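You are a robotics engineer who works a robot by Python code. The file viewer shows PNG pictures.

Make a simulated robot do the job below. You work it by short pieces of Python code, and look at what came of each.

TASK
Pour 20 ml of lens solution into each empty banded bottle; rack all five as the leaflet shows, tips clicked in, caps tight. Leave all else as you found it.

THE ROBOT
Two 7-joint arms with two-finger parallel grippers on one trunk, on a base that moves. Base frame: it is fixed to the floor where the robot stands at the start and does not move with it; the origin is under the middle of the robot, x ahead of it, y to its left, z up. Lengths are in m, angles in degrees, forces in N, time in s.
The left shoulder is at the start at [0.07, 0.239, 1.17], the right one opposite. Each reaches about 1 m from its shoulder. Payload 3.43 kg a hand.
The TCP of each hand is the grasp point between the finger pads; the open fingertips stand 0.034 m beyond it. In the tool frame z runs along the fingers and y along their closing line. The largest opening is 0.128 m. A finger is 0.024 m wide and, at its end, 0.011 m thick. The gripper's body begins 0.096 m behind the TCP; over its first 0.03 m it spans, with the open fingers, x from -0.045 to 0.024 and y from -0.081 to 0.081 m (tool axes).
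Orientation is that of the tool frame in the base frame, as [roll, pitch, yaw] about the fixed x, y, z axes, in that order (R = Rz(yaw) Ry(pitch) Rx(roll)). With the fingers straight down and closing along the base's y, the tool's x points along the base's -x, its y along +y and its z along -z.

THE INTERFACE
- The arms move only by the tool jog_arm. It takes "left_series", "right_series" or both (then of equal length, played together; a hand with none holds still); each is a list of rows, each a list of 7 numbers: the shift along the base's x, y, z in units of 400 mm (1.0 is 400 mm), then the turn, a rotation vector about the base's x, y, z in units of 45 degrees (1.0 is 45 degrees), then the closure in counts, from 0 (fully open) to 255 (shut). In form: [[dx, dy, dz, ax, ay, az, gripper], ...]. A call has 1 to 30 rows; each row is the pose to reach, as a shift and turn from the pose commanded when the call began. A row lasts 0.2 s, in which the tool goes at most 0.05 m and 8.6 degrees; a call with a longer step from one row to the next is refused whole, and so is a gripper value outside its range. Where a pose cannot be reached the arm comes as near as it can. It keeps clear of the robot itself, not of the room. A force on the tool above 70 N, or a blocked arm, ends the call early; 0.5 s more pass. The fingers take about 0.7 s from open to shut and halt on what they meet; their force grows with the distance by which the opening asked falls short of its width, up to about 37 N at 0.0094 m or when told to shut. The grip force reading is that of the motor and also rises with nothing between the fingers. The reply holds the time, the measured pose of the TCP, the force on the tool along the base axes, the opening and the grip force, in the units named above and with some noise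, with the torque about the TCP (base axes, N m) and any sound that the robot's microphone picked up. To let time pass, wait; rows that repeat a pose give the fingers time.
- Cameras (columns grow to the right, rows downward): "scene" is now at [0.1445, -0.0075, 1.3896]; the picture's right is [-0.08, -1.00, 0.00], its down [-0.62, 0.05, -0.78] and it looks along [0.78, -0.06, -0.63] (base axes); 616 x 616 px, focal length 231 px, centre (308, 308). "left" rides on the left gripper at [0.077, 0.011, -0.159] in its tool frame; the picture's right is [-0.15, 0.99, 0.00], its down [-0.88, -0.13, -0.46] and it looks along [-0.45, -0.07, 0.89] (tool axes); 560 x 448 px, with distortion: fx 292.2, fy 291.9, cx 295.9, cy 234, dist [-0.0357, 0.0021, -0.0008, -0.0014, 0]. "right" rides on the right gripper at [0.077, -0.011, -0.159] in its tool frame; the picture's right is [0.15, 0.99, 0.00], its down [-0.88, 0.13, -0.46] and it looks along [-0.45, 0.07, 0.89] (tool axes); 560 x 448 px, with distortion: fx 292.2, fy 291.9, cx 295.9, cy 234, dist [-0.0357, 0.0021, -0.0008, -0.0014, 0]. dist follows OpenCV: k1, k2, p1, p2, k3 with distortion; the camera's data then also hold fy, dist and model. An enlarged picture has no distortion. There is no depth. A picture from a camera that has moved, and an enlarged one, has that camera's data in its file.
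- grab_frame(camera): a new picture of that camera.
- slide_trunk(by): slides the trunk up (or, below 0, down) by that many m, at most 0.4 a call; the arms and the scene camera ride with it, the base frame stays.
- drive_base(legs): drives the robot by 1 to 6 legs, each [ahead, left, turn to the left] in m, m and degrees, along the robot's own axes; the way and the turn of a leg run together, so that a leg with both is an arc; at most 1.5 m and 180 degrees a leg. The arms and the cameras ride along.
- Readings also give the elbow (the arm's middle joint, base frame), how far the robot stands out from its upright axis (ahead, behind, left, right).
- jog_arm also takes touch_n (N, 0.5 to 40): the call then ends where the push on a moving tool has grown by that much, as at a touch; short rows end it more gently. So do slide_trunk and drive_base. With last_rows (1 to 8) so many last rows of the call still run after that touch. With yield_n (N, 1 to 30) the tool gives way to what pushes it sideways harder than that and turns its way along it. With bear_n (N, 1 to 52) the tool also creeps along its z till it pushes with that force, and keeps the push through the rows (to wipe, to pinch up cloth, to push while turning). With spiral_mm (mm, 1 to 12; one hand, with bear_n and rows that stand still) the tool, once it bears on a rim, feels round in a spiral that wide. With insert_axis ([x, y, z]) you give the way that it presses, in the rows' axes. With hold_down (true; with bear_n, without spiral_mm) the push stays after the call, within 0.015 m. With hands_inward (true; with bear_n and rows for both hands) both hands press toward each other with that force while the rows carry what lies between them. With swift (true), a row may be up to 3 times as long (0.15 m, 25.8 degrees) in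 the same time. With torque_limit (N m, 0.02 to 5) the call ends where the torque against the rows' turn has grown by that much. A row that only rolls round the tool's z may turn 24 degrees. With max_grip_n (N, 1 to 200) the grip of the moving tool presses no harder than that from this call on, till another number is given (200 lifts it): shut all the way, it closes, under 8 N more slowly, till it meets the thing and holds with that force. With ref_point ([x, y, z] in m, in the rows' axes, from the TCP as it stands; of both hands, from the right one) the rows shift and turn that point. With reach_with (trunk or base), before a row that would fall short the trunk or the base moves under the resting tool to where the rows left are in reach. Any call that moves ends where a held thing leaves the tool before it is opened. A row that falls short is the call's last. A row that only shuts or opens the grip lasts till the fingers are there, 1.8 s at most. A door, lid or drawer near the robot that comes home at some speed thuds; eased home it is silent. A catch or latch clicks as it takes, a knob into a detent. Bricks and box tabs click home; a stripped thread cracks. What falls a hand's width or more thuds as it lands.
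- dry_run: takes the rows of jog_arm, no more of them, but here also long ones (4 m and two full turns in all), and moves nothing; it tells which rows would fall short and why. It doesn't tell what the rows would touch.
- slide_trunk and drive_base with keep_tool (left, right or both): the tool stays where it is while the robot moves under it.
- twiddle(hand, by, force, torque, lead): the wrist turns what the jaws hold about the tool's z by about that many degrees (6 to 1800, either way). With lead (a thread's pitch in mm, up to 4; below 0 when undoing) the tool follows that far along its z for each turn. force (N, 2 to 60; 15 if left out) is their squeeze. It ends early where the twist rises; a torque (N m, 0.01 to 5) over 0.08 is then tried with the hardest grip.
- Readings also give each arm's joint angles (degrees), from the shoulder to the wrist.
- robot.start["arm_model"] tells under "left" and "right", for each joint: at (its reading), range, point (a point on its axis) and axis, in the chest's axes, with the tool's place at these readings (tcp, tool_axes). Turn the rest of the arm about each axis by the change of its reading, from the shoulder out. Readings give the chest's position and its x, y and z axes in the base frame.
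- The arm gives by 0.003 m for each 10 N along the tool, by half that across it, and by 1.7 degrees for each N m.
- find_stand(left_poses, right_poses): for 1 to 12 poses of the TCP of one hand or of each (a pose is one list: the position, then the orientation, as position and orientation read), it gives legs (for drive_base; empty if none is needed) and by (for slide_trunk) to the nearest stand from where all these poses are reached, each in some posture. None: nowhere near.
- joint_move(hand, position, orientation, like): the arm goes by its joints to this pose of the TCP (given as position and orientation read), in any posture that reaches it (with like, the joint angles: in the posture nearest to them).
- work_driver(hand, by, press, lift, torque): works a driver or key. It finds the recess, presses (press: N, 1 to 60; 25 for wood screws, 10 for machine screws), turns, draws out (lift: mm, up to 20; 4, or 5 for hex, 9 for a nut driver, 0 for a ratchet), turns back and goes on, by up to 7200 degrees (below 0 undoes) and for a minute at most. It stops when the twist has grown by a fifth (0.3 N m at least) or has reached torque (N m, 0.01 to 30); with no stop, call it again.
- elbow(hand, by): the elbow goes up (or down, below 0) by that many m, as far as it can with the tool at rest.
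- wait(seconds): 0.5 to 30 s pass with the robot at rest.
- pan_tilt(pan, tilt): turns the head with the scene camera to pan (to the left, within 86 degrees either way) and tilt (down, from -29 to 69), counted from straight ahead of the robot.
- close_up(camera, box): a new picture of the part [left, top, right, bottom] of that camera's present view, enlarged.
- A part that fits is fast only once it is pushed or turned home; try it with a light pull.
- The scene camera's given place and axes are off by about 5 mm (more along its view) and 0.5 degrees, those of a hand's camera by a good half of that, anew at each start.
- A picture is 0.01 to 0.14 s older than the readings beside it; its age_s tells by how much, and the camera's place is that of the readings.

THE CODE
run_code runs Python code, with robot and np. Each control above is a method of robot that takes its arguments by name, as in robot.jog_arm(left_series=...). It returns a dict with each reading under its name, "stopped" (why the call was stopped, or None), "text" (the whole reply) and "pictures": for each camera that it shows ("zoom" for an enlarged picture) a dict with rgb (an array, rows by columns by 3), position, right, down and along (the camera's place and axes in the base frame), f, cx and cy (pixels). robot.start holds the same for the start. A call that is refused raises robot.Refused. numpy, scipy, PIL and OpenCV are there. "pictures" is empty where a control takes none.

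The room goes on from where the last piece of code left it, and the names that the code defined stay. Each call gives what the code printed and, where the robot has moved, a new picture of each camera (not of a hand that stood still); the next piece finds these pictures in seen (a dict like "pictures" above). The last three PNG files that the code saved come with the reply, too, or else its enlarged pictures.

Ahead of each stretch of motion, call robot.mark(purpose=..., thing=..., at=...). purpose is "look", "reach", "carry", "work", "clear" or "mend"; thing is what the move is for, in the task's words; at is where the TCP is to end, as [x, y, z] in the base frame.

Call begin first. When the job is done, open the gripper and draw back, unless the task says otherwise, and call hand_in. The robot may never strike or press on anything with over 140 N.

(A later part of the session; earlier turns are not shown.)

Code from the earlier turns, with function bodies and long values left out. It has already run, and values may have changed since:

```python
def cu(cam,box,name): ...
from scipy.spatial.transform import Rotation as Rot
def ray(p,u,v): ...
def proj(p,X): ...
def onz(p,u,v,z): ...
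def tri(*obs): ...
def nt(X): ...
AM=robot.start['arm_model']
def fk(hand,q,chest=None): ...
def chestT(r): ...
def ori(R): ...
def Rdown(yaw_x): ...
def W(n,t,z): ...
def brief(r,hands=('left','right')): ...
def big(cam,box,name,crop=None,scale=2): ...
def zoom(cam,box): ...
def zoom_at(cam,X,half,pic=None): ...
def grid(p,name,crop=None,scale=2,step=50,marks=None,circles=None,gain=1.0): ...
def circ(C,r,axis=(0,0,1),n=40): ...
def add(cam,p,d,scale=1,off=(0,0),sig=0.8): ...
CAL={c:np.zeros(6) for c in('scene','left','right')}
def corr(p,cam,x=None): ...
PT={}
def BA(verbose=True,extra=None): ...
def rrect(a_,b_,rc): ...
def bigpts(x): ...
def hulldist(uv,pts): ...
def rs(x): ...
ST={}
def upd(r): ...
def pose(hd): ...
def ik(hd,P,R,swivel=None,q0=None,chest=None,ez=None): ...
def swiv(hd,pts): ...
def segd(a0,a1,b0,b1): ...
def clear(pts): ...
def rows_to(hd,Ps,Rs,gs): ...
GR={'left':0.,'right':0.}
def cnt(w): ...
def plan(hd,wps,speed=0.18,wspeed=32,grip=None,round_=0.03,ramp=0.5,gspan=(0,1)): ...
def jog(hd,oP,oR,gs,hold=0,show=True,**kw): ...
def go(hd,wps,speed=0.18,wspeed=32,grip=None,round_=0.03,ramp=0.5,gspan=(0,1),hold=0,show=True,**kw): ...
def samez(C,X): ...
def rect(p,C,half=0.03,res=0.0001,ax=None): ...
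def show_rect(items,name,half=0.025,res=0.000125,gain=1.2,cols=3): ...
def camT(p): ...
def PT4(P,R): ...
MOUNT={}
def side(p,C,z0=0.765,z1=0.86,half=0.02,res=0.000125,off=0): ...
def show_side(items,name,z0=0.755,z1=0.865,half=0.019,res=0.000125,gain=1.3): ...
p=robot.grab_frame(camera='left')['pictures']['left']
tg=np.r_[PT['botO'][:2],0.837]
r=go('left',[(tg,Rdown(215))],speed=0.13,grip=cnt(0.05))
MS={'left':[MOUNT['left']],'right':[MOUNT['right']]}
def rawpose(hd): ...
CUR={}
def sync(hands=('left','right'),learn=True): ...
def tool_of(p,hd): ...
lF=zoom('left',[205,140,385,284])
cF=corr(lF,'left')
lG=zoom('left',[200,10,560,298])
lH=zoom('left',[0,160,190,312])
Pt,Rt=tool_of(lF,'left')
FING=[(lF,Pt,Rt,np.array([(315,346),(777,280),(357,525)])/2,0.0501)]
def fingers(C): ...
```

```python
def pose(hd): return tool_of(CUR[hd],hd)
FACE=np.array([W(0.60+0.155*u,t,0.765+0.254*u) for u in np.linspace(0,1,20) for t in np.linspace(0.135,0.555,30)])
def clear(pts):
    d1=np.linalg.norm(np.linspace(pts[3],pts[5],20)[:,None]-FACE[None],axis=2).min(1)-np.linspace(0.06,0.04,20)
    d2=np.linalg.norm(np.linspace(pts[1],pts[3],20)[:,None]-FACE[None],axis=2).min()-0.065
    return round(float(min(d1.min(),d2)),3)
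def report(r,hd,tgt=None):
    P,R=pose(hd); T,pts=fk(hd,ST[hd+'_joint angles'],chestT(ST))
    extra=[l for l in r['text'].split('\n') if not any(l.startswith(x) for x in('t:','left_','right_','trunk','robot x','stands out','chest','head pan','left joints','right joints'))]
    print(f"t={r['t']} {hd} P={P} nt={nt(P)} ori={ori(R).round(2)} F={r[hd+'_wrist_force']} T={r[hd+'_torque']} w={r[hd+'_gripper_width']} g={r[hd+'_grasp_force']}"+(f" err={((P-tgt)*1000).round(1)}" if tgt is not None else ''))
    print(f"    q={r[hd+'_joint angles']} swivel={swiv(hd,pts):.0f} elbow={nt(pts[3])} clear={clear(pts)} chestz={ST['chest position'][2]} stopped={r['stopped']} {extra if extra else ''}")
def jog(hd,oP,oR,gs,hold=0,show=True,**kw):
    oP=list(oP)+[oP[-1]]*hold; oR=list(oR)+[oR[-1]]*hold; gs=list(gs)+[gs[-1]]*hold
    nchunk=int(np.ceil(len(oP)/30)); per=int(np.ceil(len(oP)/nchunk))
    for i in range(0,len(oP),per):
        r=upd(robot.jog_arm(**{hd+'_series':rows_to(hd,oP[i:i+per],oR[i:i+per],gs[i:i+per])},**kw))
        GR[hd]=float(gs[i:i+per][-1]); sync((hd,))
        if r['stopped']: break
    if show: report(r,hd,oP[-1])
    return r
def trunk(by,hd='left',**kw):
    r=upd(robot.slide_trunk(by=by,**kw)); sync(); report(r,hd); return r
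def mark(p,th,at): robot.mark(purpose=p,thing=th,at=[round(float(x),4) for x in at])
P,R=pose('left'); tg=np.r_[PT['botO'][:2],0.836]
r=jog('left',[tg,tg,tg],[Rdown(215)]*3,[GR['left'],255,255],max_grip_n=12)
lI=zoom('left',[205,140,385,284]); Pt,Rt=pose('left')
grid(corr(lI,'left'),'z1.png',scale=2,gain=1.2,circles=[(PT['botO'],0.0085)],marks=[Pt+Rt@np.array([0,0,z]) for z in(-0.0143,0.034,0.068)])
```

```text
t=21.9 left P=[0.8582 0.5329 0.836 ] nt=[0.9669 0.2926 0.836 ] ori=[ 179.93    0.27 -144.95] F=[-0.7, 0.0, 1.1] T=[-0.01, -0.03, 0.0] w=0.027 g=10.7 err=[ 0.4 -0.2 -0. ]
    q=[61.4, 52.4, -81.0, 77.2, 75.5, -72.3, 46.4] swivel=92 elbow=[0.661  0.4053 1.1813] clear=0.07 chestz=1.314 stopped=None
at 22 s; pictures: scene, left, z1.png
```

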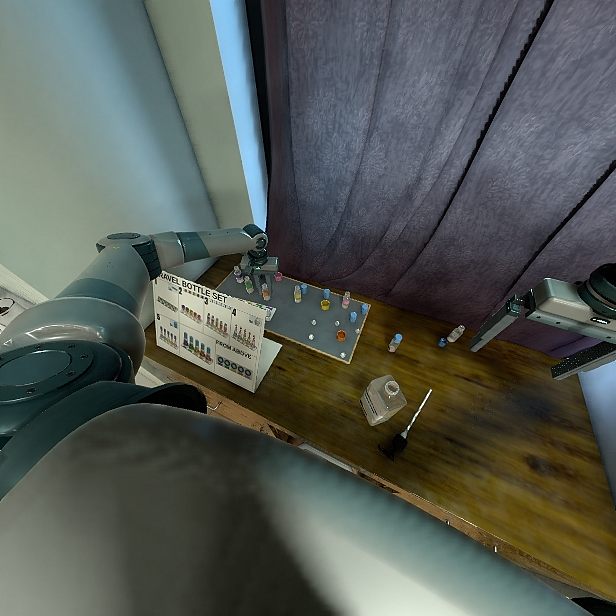

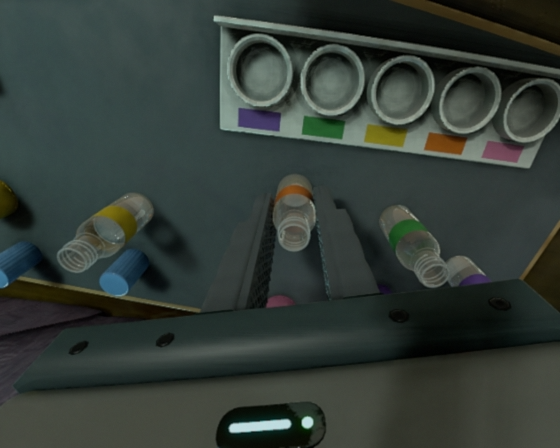

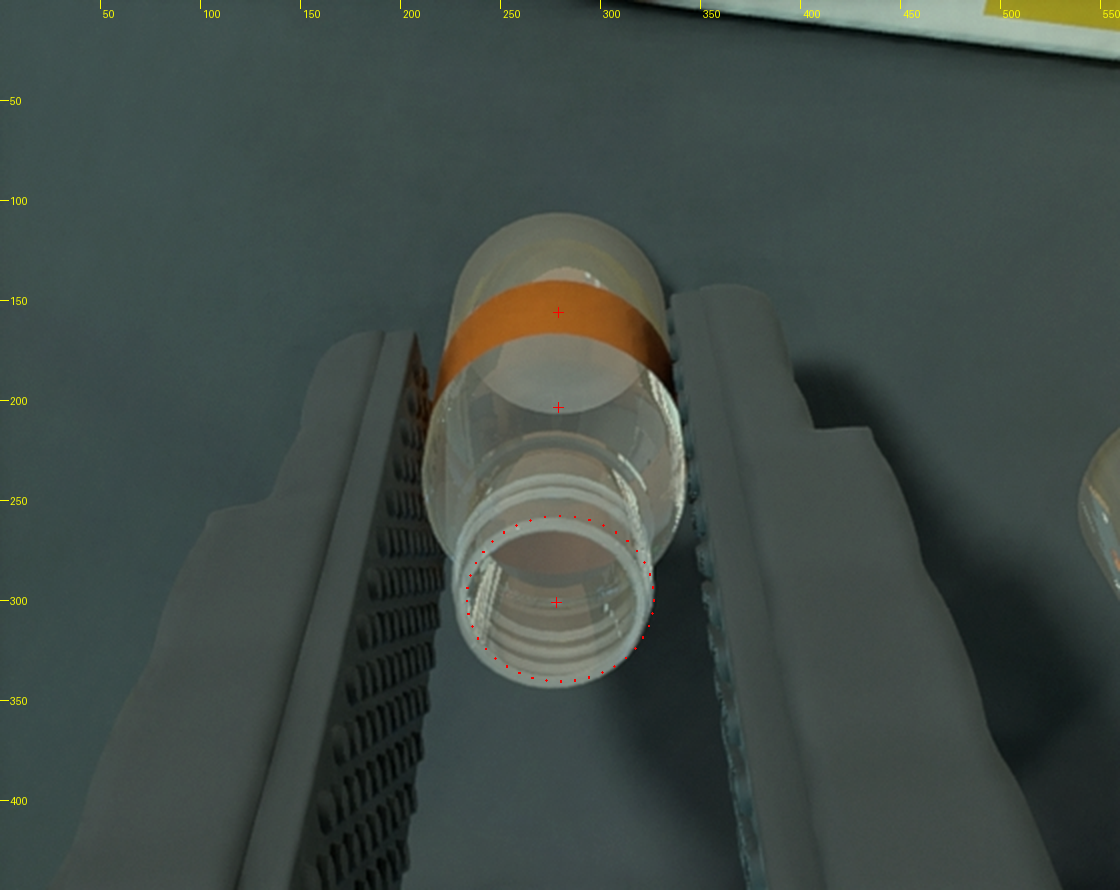

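```python
def hv(a): return np.array([np.cos(np.radians(a)),np.sin(np.radians(a)),0.])
K=np.array([0,0,1.])
def Rxz(x,z): x=np.array(x,float);z=np.array(z,float);return np.stack([x,np.cross(z,x),z],1)
def Rpour(tilt,phi=140,corner=28):
    # bottle axis = tool x; tips toward heading phi
    R0_=Rxz(K,hv(phi-90+corner)); ax=np.cross(K,hv(phi))
    return Rot.from_rotvec(ax*np.radians(tilt)).as_matrix()@R0_
print(Rpour(90))
ch=chestT(ST); ch[2,3]+=0.06
BC=np.array([0.7397,-0.0398,0.892])
Rg=Rxz(K,hv(56.7))
SA=W(0.757,0.014,0.86);SB=W(0.665,-0.02,0.86)
rng=np.random.default_rng(0)
def sols(hd,P,R,sw,chest):
    out=[];rg=np.array(AM[hd]['range'])
    for i in range(14):
        q0=np.array(ST[hd+'_joint angles'],float); q0[3]=90;q0[4:]=rng.uniform(rg[4:,0],rg[4:,1])*0.9
        q,e_,pts=ik(hd,P,R,sw,q0,chest)
        if e_<0.5 and not any(np.abs(q-o[0]).max()<12 for o in out): out.append((q,pts))
    for q,pts in out: print('   ',q.round(0),'sw',round(swiv(hd,pts)),'elbow',nt(pts[3]),'wrist',nt(pts[5]))
for nm,P,R in [('pre',BC-0.1*hv(56.7),Rg),('grasp',BC,Rg),('pourB',SB-0.08*hv(140),Rpour(92)),('pourA',SA-0.08*hv(140),Rpour(92)),('45',SB-0.1*hv(140)+0.05*K,Rpour(45))]:
    print(nm); sols('right',P,R,65,ch)
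```

```text
[[-0.766   0.3018  0.5675]
 [ 0.6428  0.3596  0.6764]
 [ 0.      0.8829 -0.4695]]
pre
    [ -40.   18.   -7.  112.  -47.   35. -129.] sw 65 elbow [ 0.157  -0.518   1.0416] wrist [ 0.4533 -0.4534  0.892 ]
    [ -31.   40.  -34.  112. -164.  -26.   -4.] sw 97 elbow [ 0.2407 -0.6481  1.0685] wrist [ 0.4532 -0.453   0.892 ]
    [-30.  41. -35. 112.  20.  27. 172.] sw 98 elbow [ 0.2474 -0.6538  1.07  ] wrist [ 0.4532 -0.4529  0.8921]
grasp
    [  -7.   41.  -59.  110. -119.  -27.  -43.] sw 65 elbow [ 0.3709 -0.6505  1.034 ] wrist [ 0.5279 -0.3868  0.892 ]
    [ -7.  41. -59. 110.  61.  27. 137.] sw 65 elbow [ 0.3704 -0.6503  1.0339] wrist [ 0.528  -0.3869  0.892 ]
    [ -21.   30.  -34.  110.    2.   15. -172.] sw 42 elbow [ 0.2808 -0.5853  1.0099] wrist [ 0.5284 -0.3875  0.8921]
pourB
    [  32.   23. -106.  116.  -37.  -70.  172.] sw 57 elbow [ 0.605  -0.5288  1.0257] wrist [ 0.5381 -0.2019  0.9709]
    [  38.   21. -114.  116.  144.   75.   -2.] sw 65 elbow [ 0.6398 -0.516   1.0439] wrist [ 0.538  -0.202   0.9707]
    [  47.   16. -125.  116.  -33.  -81. -172.] sw 77 elbow [ 0.6883 -0.4863  1.0746] wrist [ 0.5379 -0.2018  0.9707]
pourA
    [  51.   14. -118.  106.  -26.  -70. -172.] sw 83 elbow [ 0.716  -0.4687  1.0987] wrist [ 0.6299 -0.1678  0.9706]
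    [  39.   18. -102.  106.  152.   62.   -8.] sw 65 elbow [ 0.6509 -0.497   1.0456] wrist [ 0.63   -0.168   0.9707]
    [  39.   18. -101.  106.  -28.  -62.  172.] sw 65 elbow [ 0.6498 -0.4972  1.0448] wrist [ 0.63   -0.1679  0.9708]
45
    [ 27.  36. -90. 120. 145.  33.  27.] sw 65 elbow [ 0.56   -0.6164  1.0483] wrist [ 0.5966 -0.2857  0.9883]
    [  9.  33. -67. 120. -10. -26. 172.] sw 45 elbow [ 0.4676 -0.5978  1.0055] wrist [ 0.597  -0.2858  0.9885]
    [  27.   36.  -90.  120.  -35.  -33. -153.] sw 65 elbow [ 0.5603 -0.6164  1.0485] wrist [ 0.5966 -0.2856  0.9884]
at 22 s; pictures: none, as the robot has not moved
```

```python
A_=W(0.757,0.014,0.831)
mark('carry','empty orange banded bottle, to the pouring place',A_)
r=trunk(0.06)
r=go('left',[(W(0.93,0.16,0.905),None),(W(0.87,0.03,0.90),None),(W(0.757,0.014,0.885),None),(W(0.757,0.014,0.848),Rdown(235))],speed=0.16,round_=0.035)
lJ=zoom('left',[205,140,385,284]); sJ=zoom('scene',[280,315,370,405])
```

```text
t=23.3 left P=[0.858  0.533  0.8951] nt=[0.9667 0.2928 0.8951] ori=[ 180.      0.2  -144.98] F=[-1.1, -0.2, -0.8] T=[0.03, -0.02, -0.02] w=0.027 g=11.2
    q=[61.9, 52.3, -82.2, 77.0, 76.1, -71.7, 46.4] swivel=93 elbow=[0.6638 0.4047 1.2439] clear=0.129 chestz=1.3754 stopped=None 
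t=27.1 left P=[0.7246 0.2098 0.85  ] nt=[0.7542 0.0151 0.85  ] ori=[ 179.94   -0.18 -124.97] F=[0.3, 0.4, -0.3] T=[0.02, 0.0, 0.01] w=0.027 g=11.4 err=[-3.   0.3  2. ]
    q=[48.5, 40.2, -87.5, 117.6, 50.5, -83.2, 119.8] swivel=81 elbow=[0.6676 0.3364 1.1466] clear=0.048 chestz=1.3757 stopped=None
at 27 s; pictures: scene, right, left, 069_zoom.png, 070_zoom.png
```

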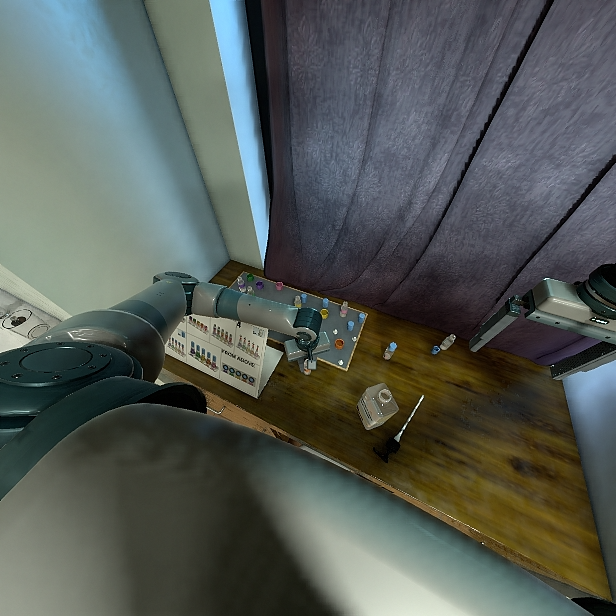

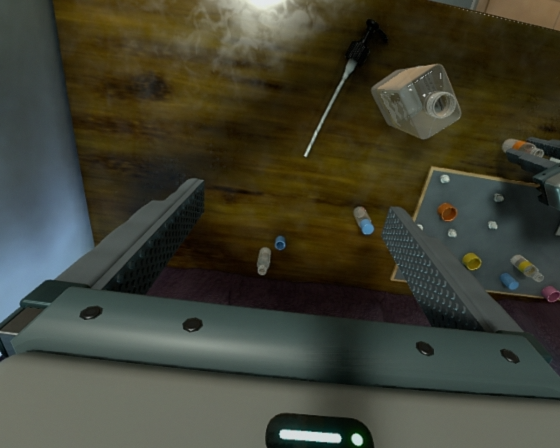

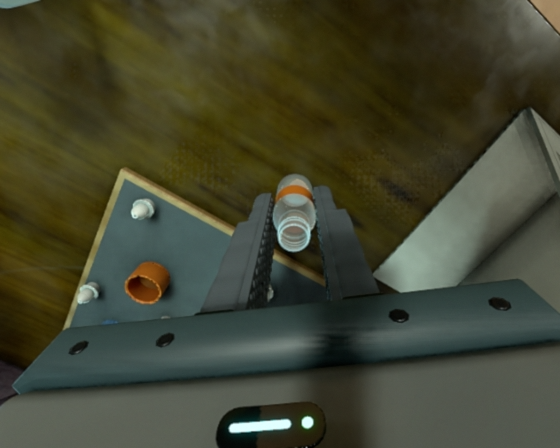

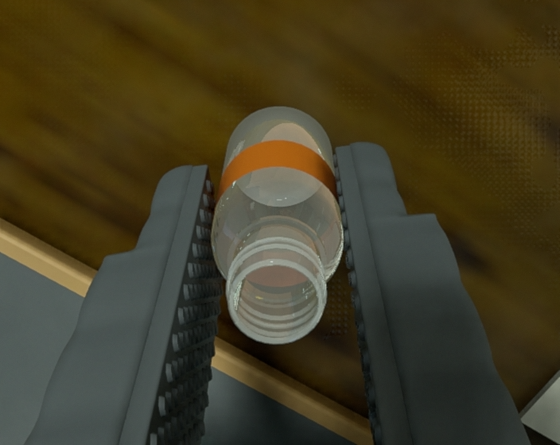

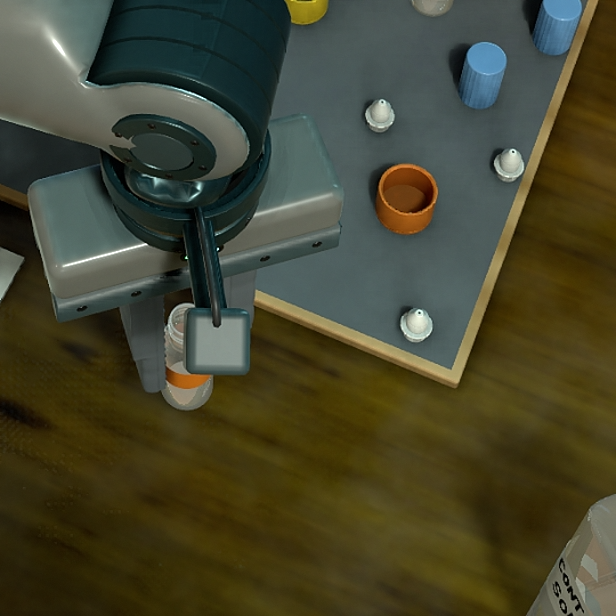

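```python
lK=zoom('left',[50,150,230,320])
def down(hd,tgt,step=0.0012,fast_to=None,touch=3,R=None,**kw):
    P,R0_=pose(hd); R=R0_ if R is None else R; Ps=[]
    if fast_to is not None and P[2]>fast_to+0.001:
        n=int(np.ceil((P[2]-fast_to)/0.005)); Q=np.r_[tgt[:2],fast_to]
        Ps+=[np.r_[(P+(Q-P)*min(1,2*k/n))[:2],P[2]+(fast_to-P[2])*k/n] for k in range(1,n+1)]; P=Q
    n=int(np.ceil(np.linalg.norm(tgt-P)/step)); Ps+=[P+(tgt-P)*k/n for k in range(1,n+1)]
    return jog(hd,Ps,[R]*len(Ps),[GR[hd]]*len(Ps),touch_n=touch,**kw)
P,R=pose('left')
r=down('left',np.r_[P[:2],0.822],fast_to=0.836,R=Rdown(235))
print(r['text'][:200])
grid(corr(lK,'left'),'z1.png',scale=2,marks=[PT[k] for k in('tipA','tipE','cupO','cN')])
```

```text
t=30.1 left P=[0.7276 0.2093 0.8265] nt=[0.757  0.0139 0.8265] ori=[ 180.      0.26 -124.85] F=[-0.8, -0.3, -0.7] T=[0.01, -0.01, -0.04] w=0.027 g=10.9 err=[ 3.  -0.4  4.5]
    q=[47.5, 39.4, -89.0, 114.7, 48.5, -80.8, 119.3] swivel=82 elbow=[0.6666 0.3317 1.1397] clear=0.032 chestz=1.3763 stopped=stopped in row 12 (left hand): the force on the tool changed by as much as was asked; the commanded pose now lies on the row's line, as far along as the tool got ["stopped in row 12 (left hand): the force on the tool changed by as much as was asked; the commanded pose now lies on the row's line, as far along as the tool got"]
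t: 30.1
left_position: [0.7278, 0.2082, 0.8278]
left_orientation: [-179.9, 0.3, -124.9]
left_wrist_force: [-0.8, -0.3, -0.7]
left_torque: [0.01, -0.01, -0.04]
left_gripper_width: 0.027
left_grasp_forc
at 30 s; pictures: scene, left, z1.png
```

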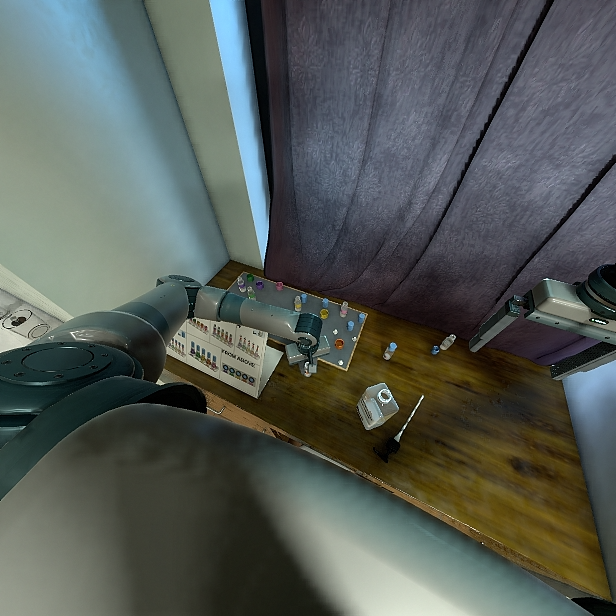

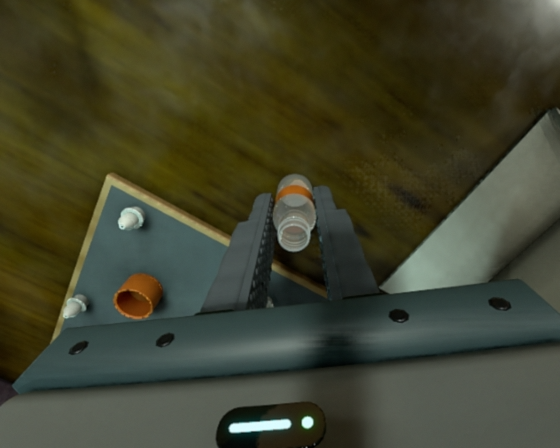

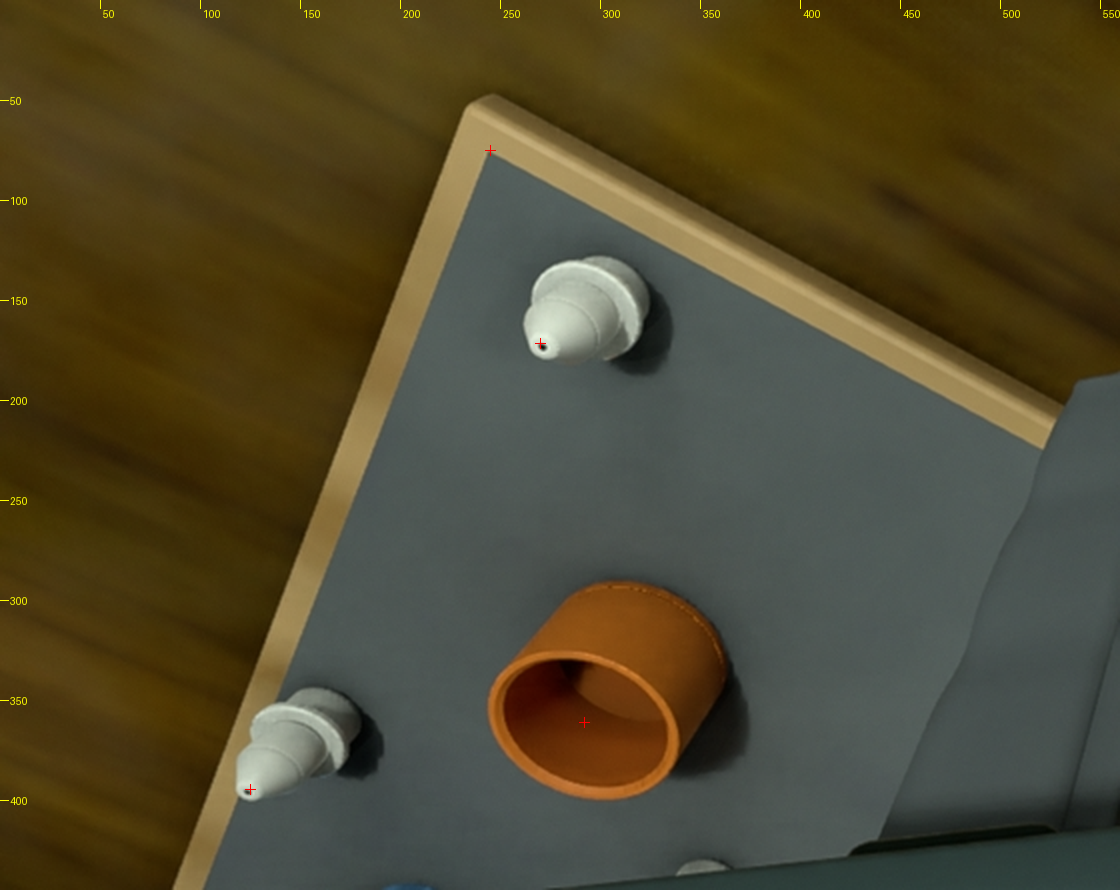

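```python
add('left',lK,dict(tipA=(543,347),tipE=(247,791),cupO=(584,725),cN=(490,151)),2,sig=0.7)
add('scene',sJ,dict(tipA=(419,312),tipD=(380,105),tipE=(512,153),cupO=(407,191),cap3=(487,60),cN=(454,373)),1,sig=0.8)
cK=corr(lK,'left'); top=onz(cK,467/2,106/2,0.7677); o,d_=ray(cK,493/2,94/2)
k=((top-o)[:2]@d_[:2])/(d_[:2]@d_[:2]); print(top,o+k*d_)
p=robot.grab_frame(camera='left')['pictures']['left']; print(tool_of(p,'left')[0])
rr=zoom('right',[480,120,560,184]); grid(corr(rr,'right'),'z1.png',scale=2,gain=1.3,circles=[(np.r_[pose('left')[0][:2],0.8265+0.0143],0.0085),(np.r_[pose('left')[0][:2],0.8265-0.0683],0.012)])
lL=zoom('left',[40,150,240,330]); grid(corr(lL,'left'),'z2.png',scale=2,marks=[PT[k] for k in('tipA','tipE','cupO','cN')])
```

```text
[0.8213 0.0995 0.7677] [0.8214 0.0995 0.7597]
[0.7276 0.2093 0.8265]
at 30 s; pictures: z1.png, z2.png
```

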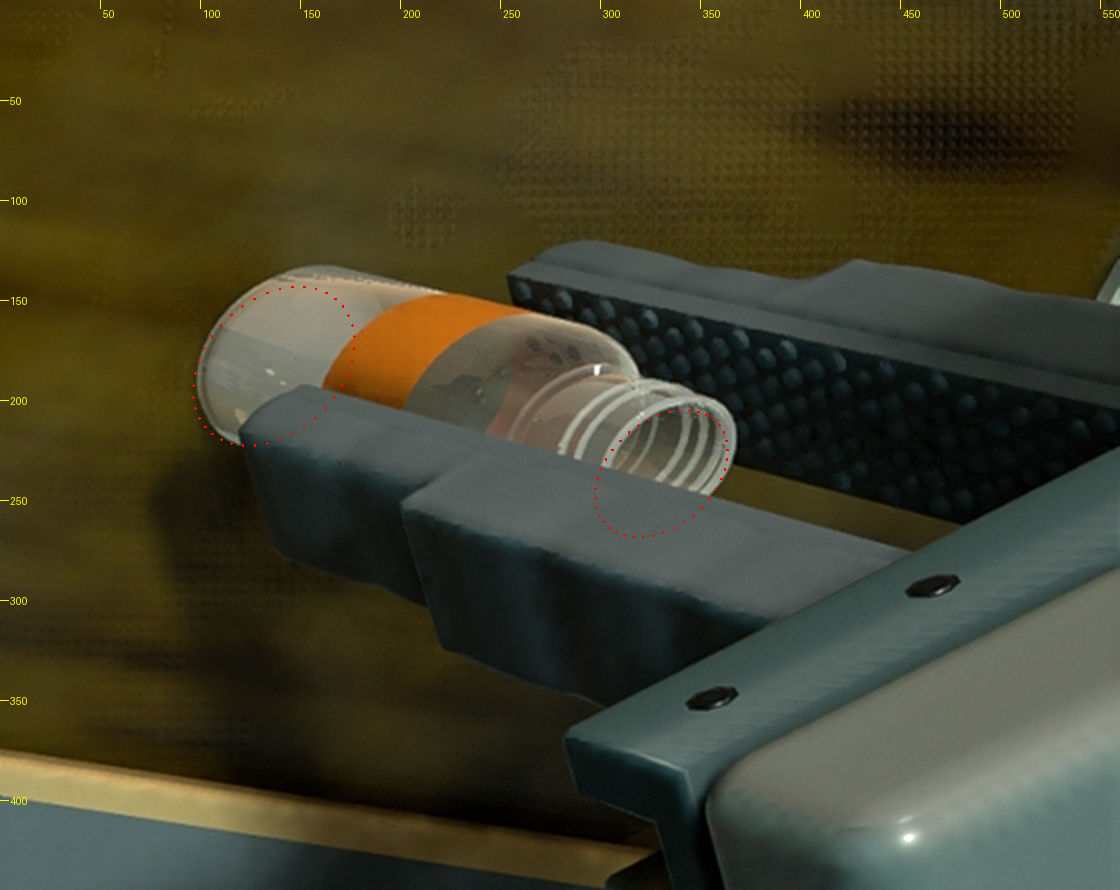

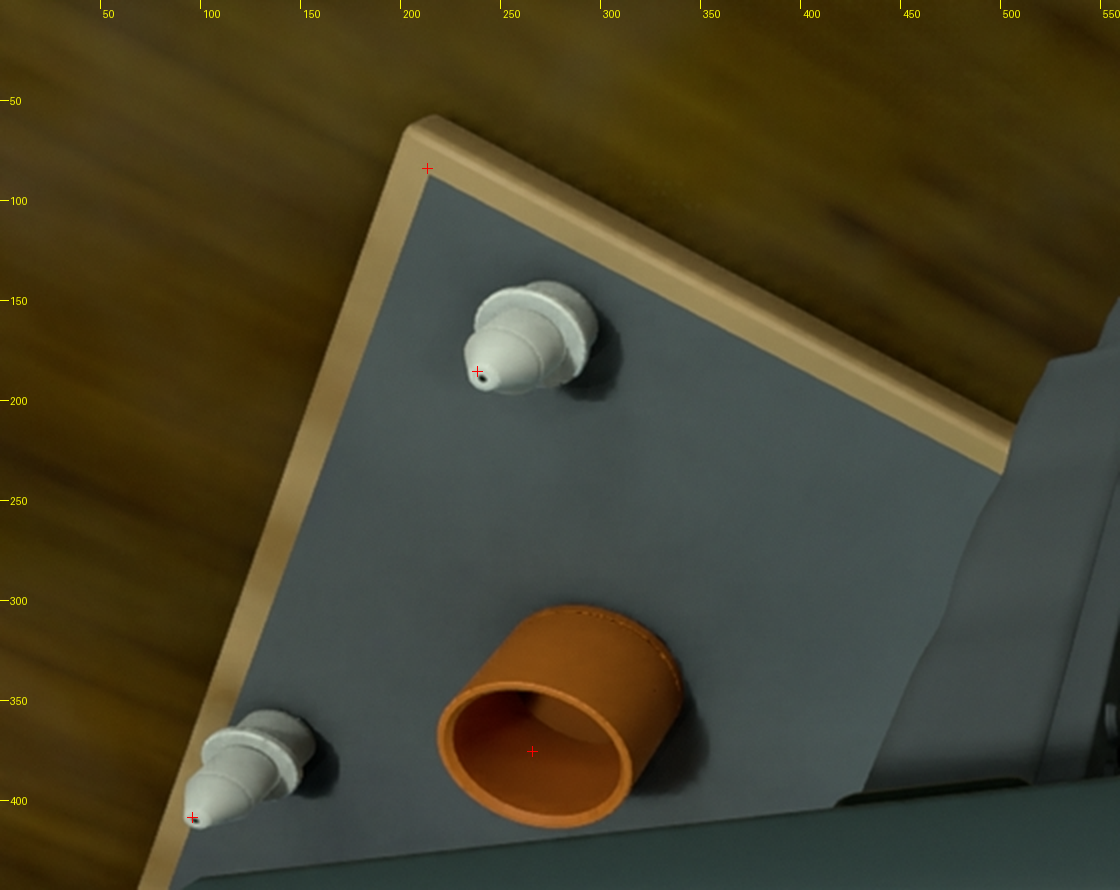

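```python
for i in range(3):
    r=upd(robot.wait(seconds=0.5)); sync()
    for hd in('left','right'): P,R=pose(hd); print(hd,P,ori(R).round(2),'raw',r[hd+'_position'],r[hd+'_orientation'],r[hd+'_wrist_force'],r['chest position'])
```

```text
left [0.7283 0.2079 0.8262] [-179.95    0.24 -124.99] raw [0.7276, 0.2085, 0.8265] [-179.9, 0.3, -124.9] [0.6, 0.7, 1.1] [0.363, -0.0587, 1.3764]
right [ 0.8669 -0.1873  1.2031] [ 179.94   -0.19 -165.63] raw [0.8647, -0.1861, 1.2044] [-180.0, -0.1, -165.7] [0.1, 0.6, -0.1] [0.363, -0.0587, 1.3764]
left [0.7283 0.208  0.8263] [-179.93    0.25 -124.99] raw [0.7277, 0.2085, 0.8266] [-179.9, 0.4, -125.0] [0.5, 0.5, 0.4] [0.363, -0.0587, 1.3764]
right [ 0.8668 -0.1873  1.2031] [ 179.95   -0.19 -165.63] raw [0.8647, -0.1861, 1.2044] [-180.0, -0.1, -165.7] [-0.5, -0.2, 0.3] [0.363, -0.0587, 1.3764]
left [0.7282 0.208  0.8263] [-179.93    0.27 -124.99] raw [0.7277, 0.2085, 0.8266] [-179.9, 0.4, -125.0] [-0.1, 0.1, -0.8] [0.363, -0.0587, 1.3764]
right [ 0.8668 -0.1874  1.2031] [ 179.95   -0.19 -165.64] raw [0.8647, -0.1861, 1.2044] [-180.0, -0.1, -165.7] [0.7, 0.6, 0.2] [0.363, -0.0587, 1.3764]
at 32 s; pictures: scene
```

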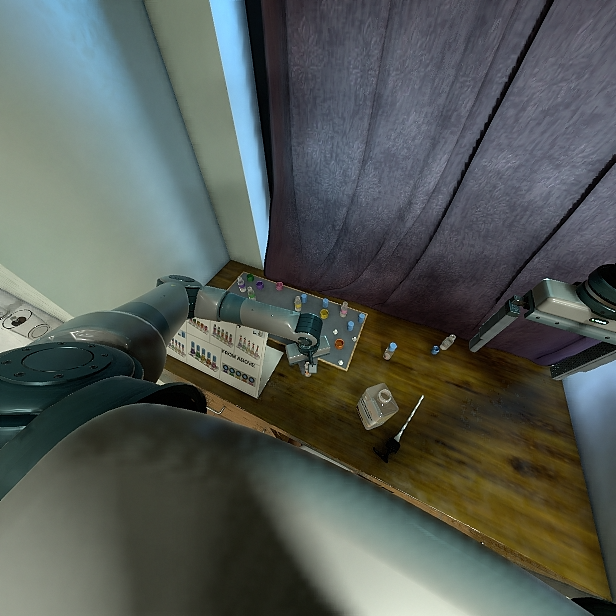

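```python
def nomount(hd):
    s=1 if hd=='left' else -1
    T=MOUNT[hd].copy(); return T
def fused(hd):
    P1_,R1=rawpose(hd); P2,R2=tool_of(CUR[hd],hd)
    return 0.72*P1_+0.28*P2,Rot.from_matrix([R1,R2]).mean(weights=[0.5,0.5]).as_matrix()
def pose(hd): return fused(hd)
def zoomh(cam,box):
    """zoom with the camera's place taken from the merged tool pose (not yet corrected by CAL)"""
    p=dict(zoom(cam,box))
    if cam!='scene':
        Pt,Rt=pose(cam); T=PT4(Pt,Rt)@MOUNT[cam]; p['position']=T[:3,3]; p['right'],p['down'],p['along']=T[:3,:3].T; p['tool']=(Pt,Rt)
    return p
def cz(cam,box): return corr(zoomh(cam,box),cam)
def cz_at(cam,X,half):
    pic=CUR[cam] if cam!='scene' else robot.grab_frame(camera='scene')['pictures']['scene']
    u,v=proj(corr(pic,cam),X); H,Wd=pic['rgb'].shape[:2]; hw=half*Wd/H
    u=np.clip(u,hw,Wd-hw); v=np.clip(v,half,H-half)
    p=zoomh(cam,[u-hw,v-half,u+hw,v+half]); q=corr(p,cam); q['raw']=p; return q
print({h_:np.round([m[:3,3] for m in MS[h_]],4).tolist() for h_ in MS})
ORANGE=np.r_[pose('left')[0][:2],0.7597]
P,R=pose('left'); tg=np.r_[PT['botG'][:2],0.836]
mark('clear','orange banded bottle',P+[0,0,0.07])
r=jog('left',[P,P],[R,R],[cnt(0.05)]*2,show=False)
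mark('reach','empty green banded bottle',tg)
r=go('left',[(P+[0,0,0.085],None),(W(0.88,0.04,0.94),None),(W(0.95,0.22,0.95),None),(np.r_[tg[:2],0.92],Rdown(215))],speed=0.18,round_=0.03)
print(rawpose('left')[0],tool_of(CUR['left'],'left')[0])
q=cz_at('left',PT['botG'],70); grid(q,'z1.png',scale=2,circles=[(PT['botG'],0.0085),(PT['botP'],0.0085),(PT['cupP'],0.0165)])
```

```text
{'left': [[0.0766, 0.0111, -0.1596], [0.0773, 0.0116, -0.159], [0.0775, 0.0109, -0.1582], [0.0786, 0.0115, -0.1604], [0.0776, 0.0126, -0.1596], [0.0774, 0.0127, -0.159], [0.0764, 0.0123, -0.1578], [0.0772, 0.0108, -0.1588], [0.077, 0.0107, -0.159], [0.077, 0.0107, -0.159]], 'right': [[0.08, -0.0105, -0.1589], [0.0804, -0.0099, -0.158], [0.0805, -0.01, -0.158], [0.0783, -0.0111, -0.1592]]}
t=37.9 left P=[0.8399 0.621  0.9212] nt=[0.972  0.3825 0.9212] ori=[ 179.98    0.08 -145.01] F=[-0.1, 0.8, 0.5] T=[0.0, 0.02, -0.02] w=0.0502 g=0.1 err=[-2.8  1.2  1.2]
    q=[62.2, 55.8, -77.8, 68.1, 79.5, -73.9, 32.8] swivel=92 elbow=[0.6476 0.4229 1.2588] clear=0.148 chestz=1.3774 stopped=None 
[0.8396 0.6213 0.921 ] [0.8407 0.6204 0.9216]
at 38 s; pictures: scene, left, z1.png
```

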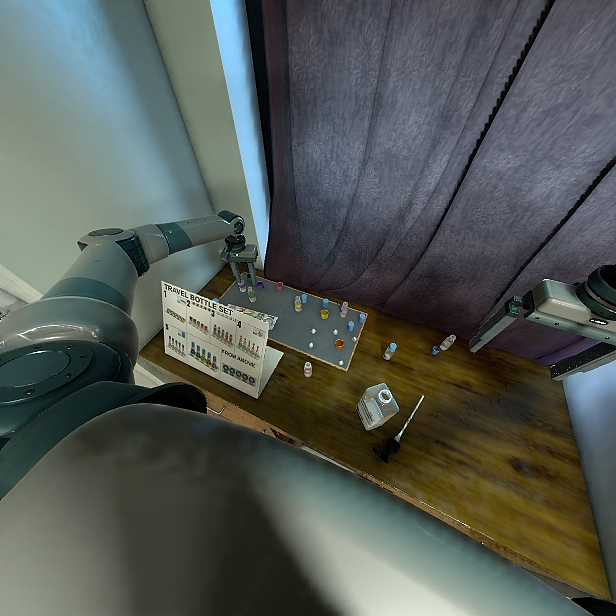

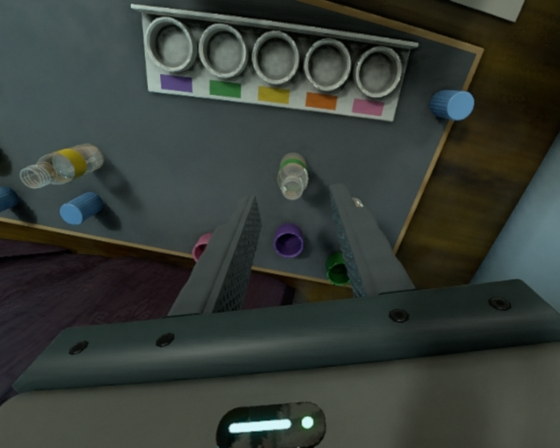

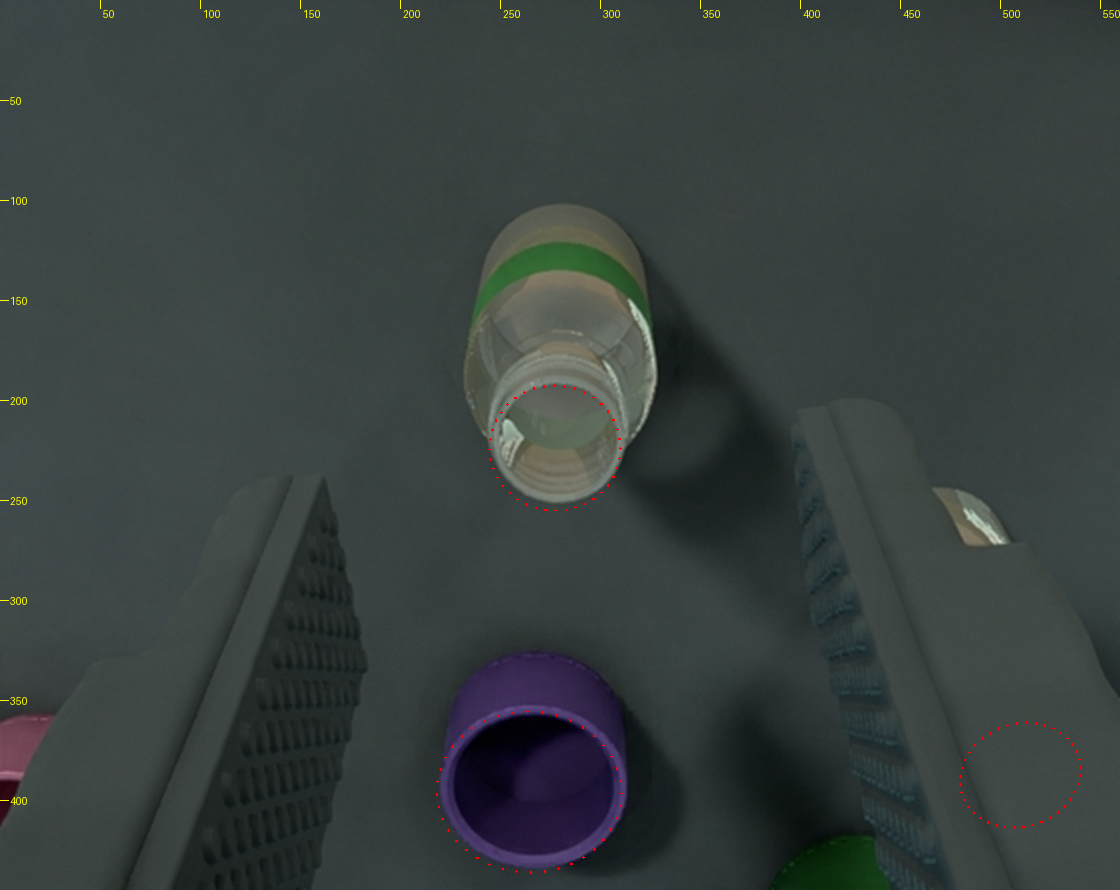

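```python
CMD={'left':(np.r_[PT['botG'][:2],0.92],Rdown(215)),'right':pose('right')}
def rows_to(hd,Ps,Rs,gs):
    P0_,R0_=CMD[hd]
    return [[float(x) for x in np.r_[(P-P0_)/0.4,Rot.from_matrix(R@R0_.T).as_rotvec(degrees=True)/45,g]] for P,R,g in zip(Ps,Rs,gs)]
def jog(hd,oP,oR,gs,hold=0,show=True,**kw):
    oP=list(oP)+[oP[-1]]*hold; oR=list(oR)+[oR[-1]]*hold; gs=list(gs)+[gs[-1]]*hold
    nchunk=int(np.ceil(len(oP)/30)); per=int(np.ceil(len(oP)/nchunk))
    for i in range(0,len(oP),per):
        r=upd(robot.jog_arm(**{hd+'_series':rows_to(hd,oP[i:i+per],oR[i:i+per],gs[i:i+per])},**kw))
        GR[hd]=float(gs[i:i+per][-1]); sync((hd,)); CMD[hd]=(np.array(oP[i:i+per][-1],float),np.array(oR[i:i+per][-1]))
        if r['stopped'] or 'bear_n' in kw or 'yield_n' in kw:
            CMD[hd]=pose(hd); break
    if show: report(r,hd,oP[-1])
    return r
_plan=plan
def plan(hd,*a,**k):
    global pose
    keep=pose; pose=lambda h_:CMD[h_]
    try: return _plan(hd,*a,**k)
    finally: pose=keep
def recmd(hd,gain=1.0):
    P,R=pose(hd); Pc,Rc=CMD[hd]
    CMD[hd]=(Pc+gain*(P-Pc),Rot.from_rotvec(gain*Rot.from_matrix(R@Rc.T).as_rotvec()).as_matrix()@Rc)
r=go('left',[(tg,Rdown(215))],speed=0.12,hold=1)
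print(rawpose('left')[0],tool_of(CUR['left'],'left')[0])
q=cz('left',[205,140,385,284]); grid(q,'z1.png',scale=2,circles=[(PT['botG'],0.0085)],marks=[pose('left')[0]+pose('left')[1]@np.array([0,0,-0.0143])])
```

```text
t=39.7 left P=[0.8433 0.622  0.8361] nt=[0.9756 0.3826 0.8361] ori=[-179.96    0.01 -145.02] F=[0.4, 0.4, -0.1] T=[0.01, -0.05, 0.02] w=0.0502 g=0.0 err=[0.7 2.2 0.1]
    q=[57.0, 49.6, -79.4, 56.5, 80.2, -65.8, 27.7] swivel=95 elbow=[0.6643 0.3916 1.2175] clear=0.092 chestz=1.3769 stopped=None 
[0.8436 0.6221 0.836 ] [0.8427 0.6218 0.8364]
at 40 s; pictures: scene, left, z1.png
```

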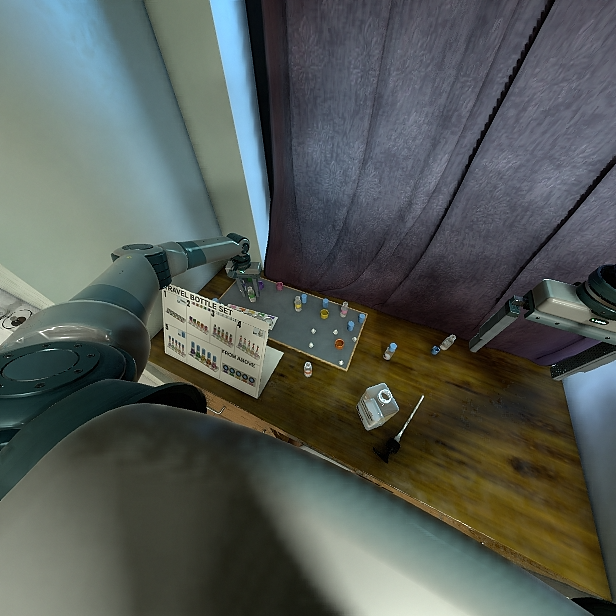

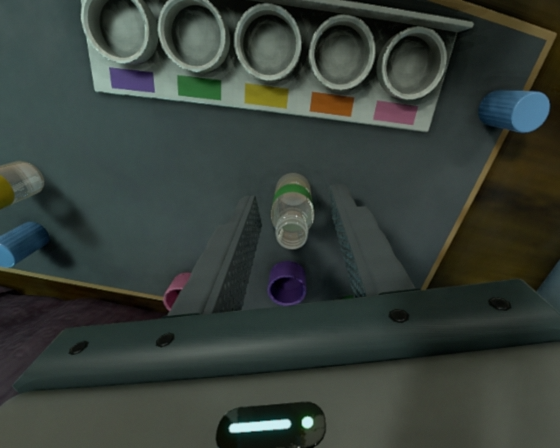

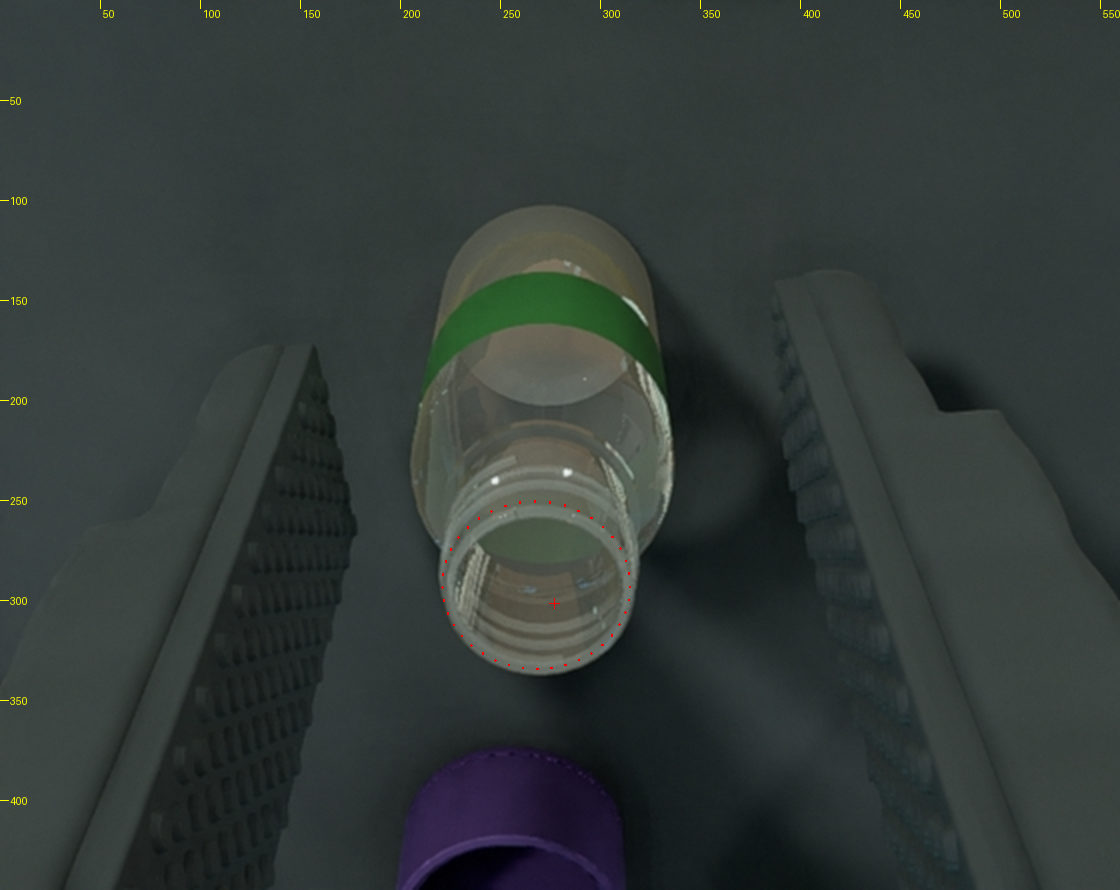

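```python
recmd('left')
r=jog('left',[tg,tg,tg],[Rdown(215)]*3,[GR['left'],255,255],max_grip_n=12)
q=cz('left',[205,140,385,284]); grid(q,'z1.png',scale=2,circles=[(PT['botG'],0.0085)],marks=[pose('left')[0]+pose('left')[1]@np.array([0,0,-0.0143])])
for dz in(0,0.05):
  ch=chestT(ST); ch[2,3]+=dz
  for sw in(70,80):
    q_,e_,pts=ik('left',W(0.665,-0.02,0.827),Rdown(225),sw,[48,40,-87,117,50,-83,120],ch); print(dz,sw,q_.round(0),round(e_,1),nt(pts[3]),clear(pts))
```

```text
t=42.1 left P=[0.8422 0.6196 0.837 ] nt=[0.9738 0.3805 0.837 ] ori=[-179.88   -0.32 -145.  ] F=[0.1, 0.1, -0.5] T=[0.01, -0.02, -0.01] w=0.0273 g=11.0 err=[-0.5 -0.3  1. ]
    q=[57.0, 49.6, -79.2, 56.6, 80.3, -66.2, 27.7] swivel=95 elbow=[0.6637 0.3916 1.2172] clear=0.092 chestz=1.3765 stopped=None 
0 70 [ 37.  36. -86. 124.  39. -90. 117.] 0.0 [0.6258 0.3151 1.0866] 0.072
0 80 [ 46.  36. -98. 124.  42. -84. 124.] 0.0 [0.6672 0.313  1.1219] 0.065
0.05 70 [ 34.  35. -87. 117.  36. -85. 114.] 0.0 [0.6117 0.3088 1.1216] 0.084
0.05 80 [ 43.  35. -99. 117.  38. -79. 122.] 0.0 [0.6536 0.3059 1.1527] 0.078
at 42 s; pictures: scene, left, z1.png
```

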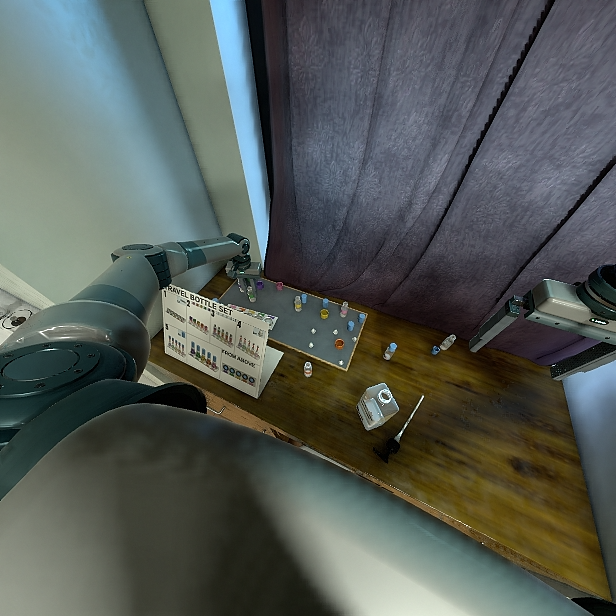

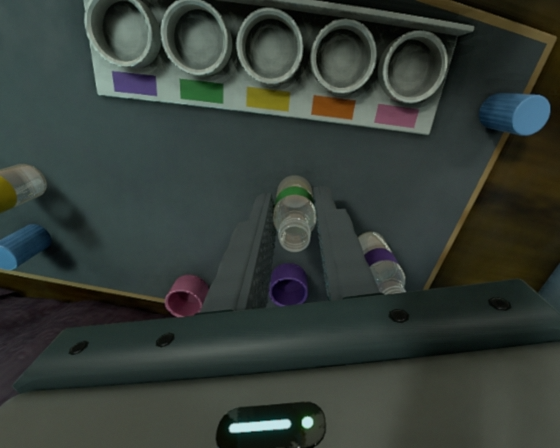

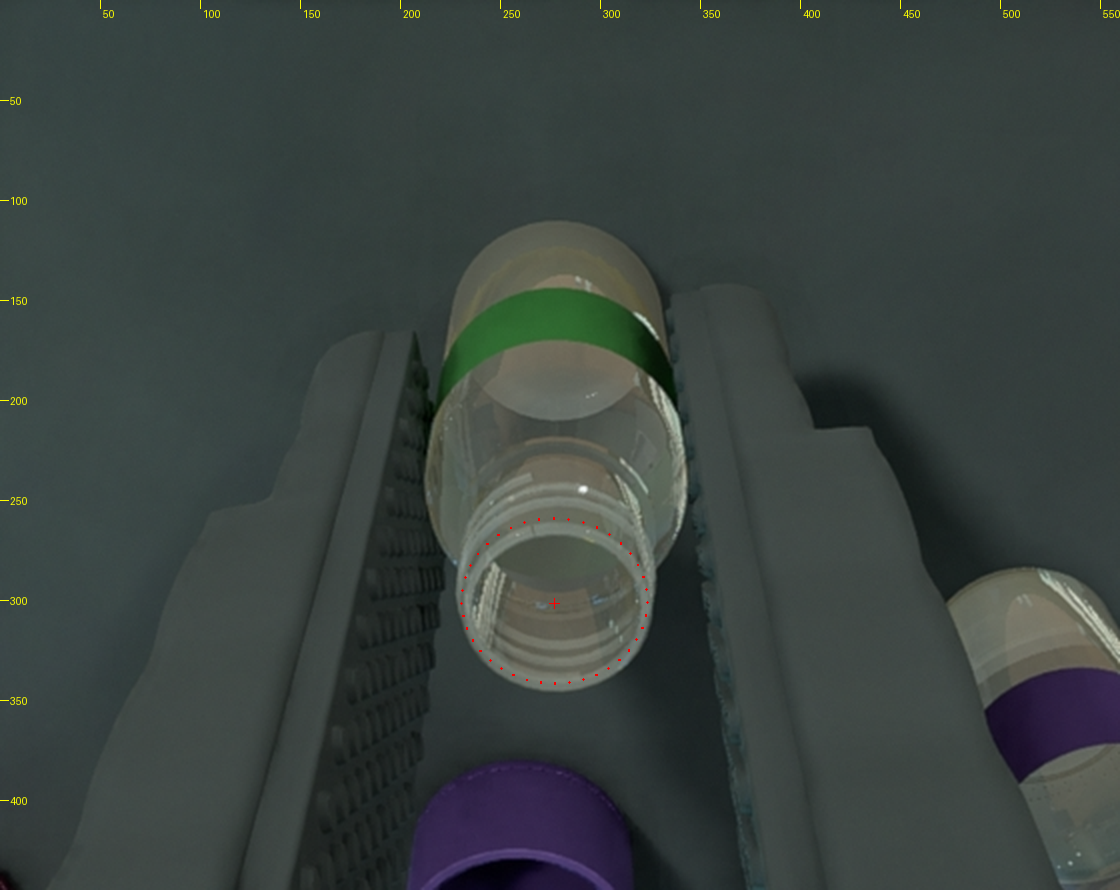

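```python
recmd('left',0.5)
def down(hd,tgt,step=0.0012,fast_to=None,touch=3,R=None,**kw):
    P,R0_=CMD[hd]; R=R0_ if R is None else R; Ps=[]; tgt=np.array(tgt,float)
    if fast_to is not None and P[2]>fast_to+0.001:
        n=int(np.ceil((P[2]-fast_to)/0.005)); Q=np.r_[tgt[:2],fast_to]
        Ps+=[np.r_[(P+(Q-P)*min(1,2*k/n))[:2],P[2]+(fast_to-P[2])*k/n] for k in range(1,n+1)]; P=Q
    n=int(np.ceil(np.linalg.norm(tgt-P)/step)); Ps+=[P+(tgt-P)*k/n for k in range(1,n+1)]
    return jog(hd,Ps,[R]*len(Ps),[GR[hd]]*len(Ps),touch_n=touch,**kw)
B_=W(0.665,-0.02,0.828)
mark('carry','empty green banded bottle, to the pouring place',B_)
P=CMD['left'][0]
r=go('left',[(P+[0,0,0.075],None),(W(0.93,0.2,0.94),None),(W(0.83,0.0,0.945),None),(W(0.665,-0.02,0.925),None),(B_+[0,0,0.007],Rdown(225))],speed=0.19,round_=0.03)
r=down('left',B_-[0,0,0.004])
q=cz('left',[205,140,385,284]); grid(q,'z1.png',scale=1.5,marks=[pose('left')[0]+pose('left')[1]@np.array([0,0,-0.0143])])
```

```text
t=48.0 left P=[0.6451 0.1507 0.8345] nt=[ 0.6621 -0.0213  0.8345] ori=[ 179.62   -0.07 -135.23] F=[-0.6, -0.2, -0.1] T=[0.0, 0.0, 0.02] w=0.0273 g=11.5 err=[-2.5 -2.1 -0.5]
    q=[44.4, 36.5, -95.0, 126.0, 41.4, -87.2, 123.1] swivel=77 elbow=[0.658  0.3144 1.1143] clear=0.071 chestz=1.3754 stopped=None 
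t=50.2 left P=[0.6466 0.153  0.8278] nt=[ 0.6642 -0.0196  0.8278] ori=[ 179.62   -0.01 -135.22] F=[0.4, 0.6, 1.5] T=[0.0, 0.01, -0.02] w=0.0273 g=11.0 err=[-0.9  0.2  3.8]
    q=[43.9, 36.4, -95.1, 124.9, 40.9, -86.4, 122.5] swivel=77 elbow=[0.656  0.3138 1.1118] clear=0.068 chestz=1.3754 stopped=stopped in row 9 (left hand): the force on the tool changed by as much as was asked; the commanded pose now lies on the row's line, as far along as the tool got ["stopped in row 9 (left hand): the force on the tool changed by as much as was asked; the commanded pose now lies on the row's line, as far along as the tool got"]
at 50 s; pictures: scene, left, z1.png
```

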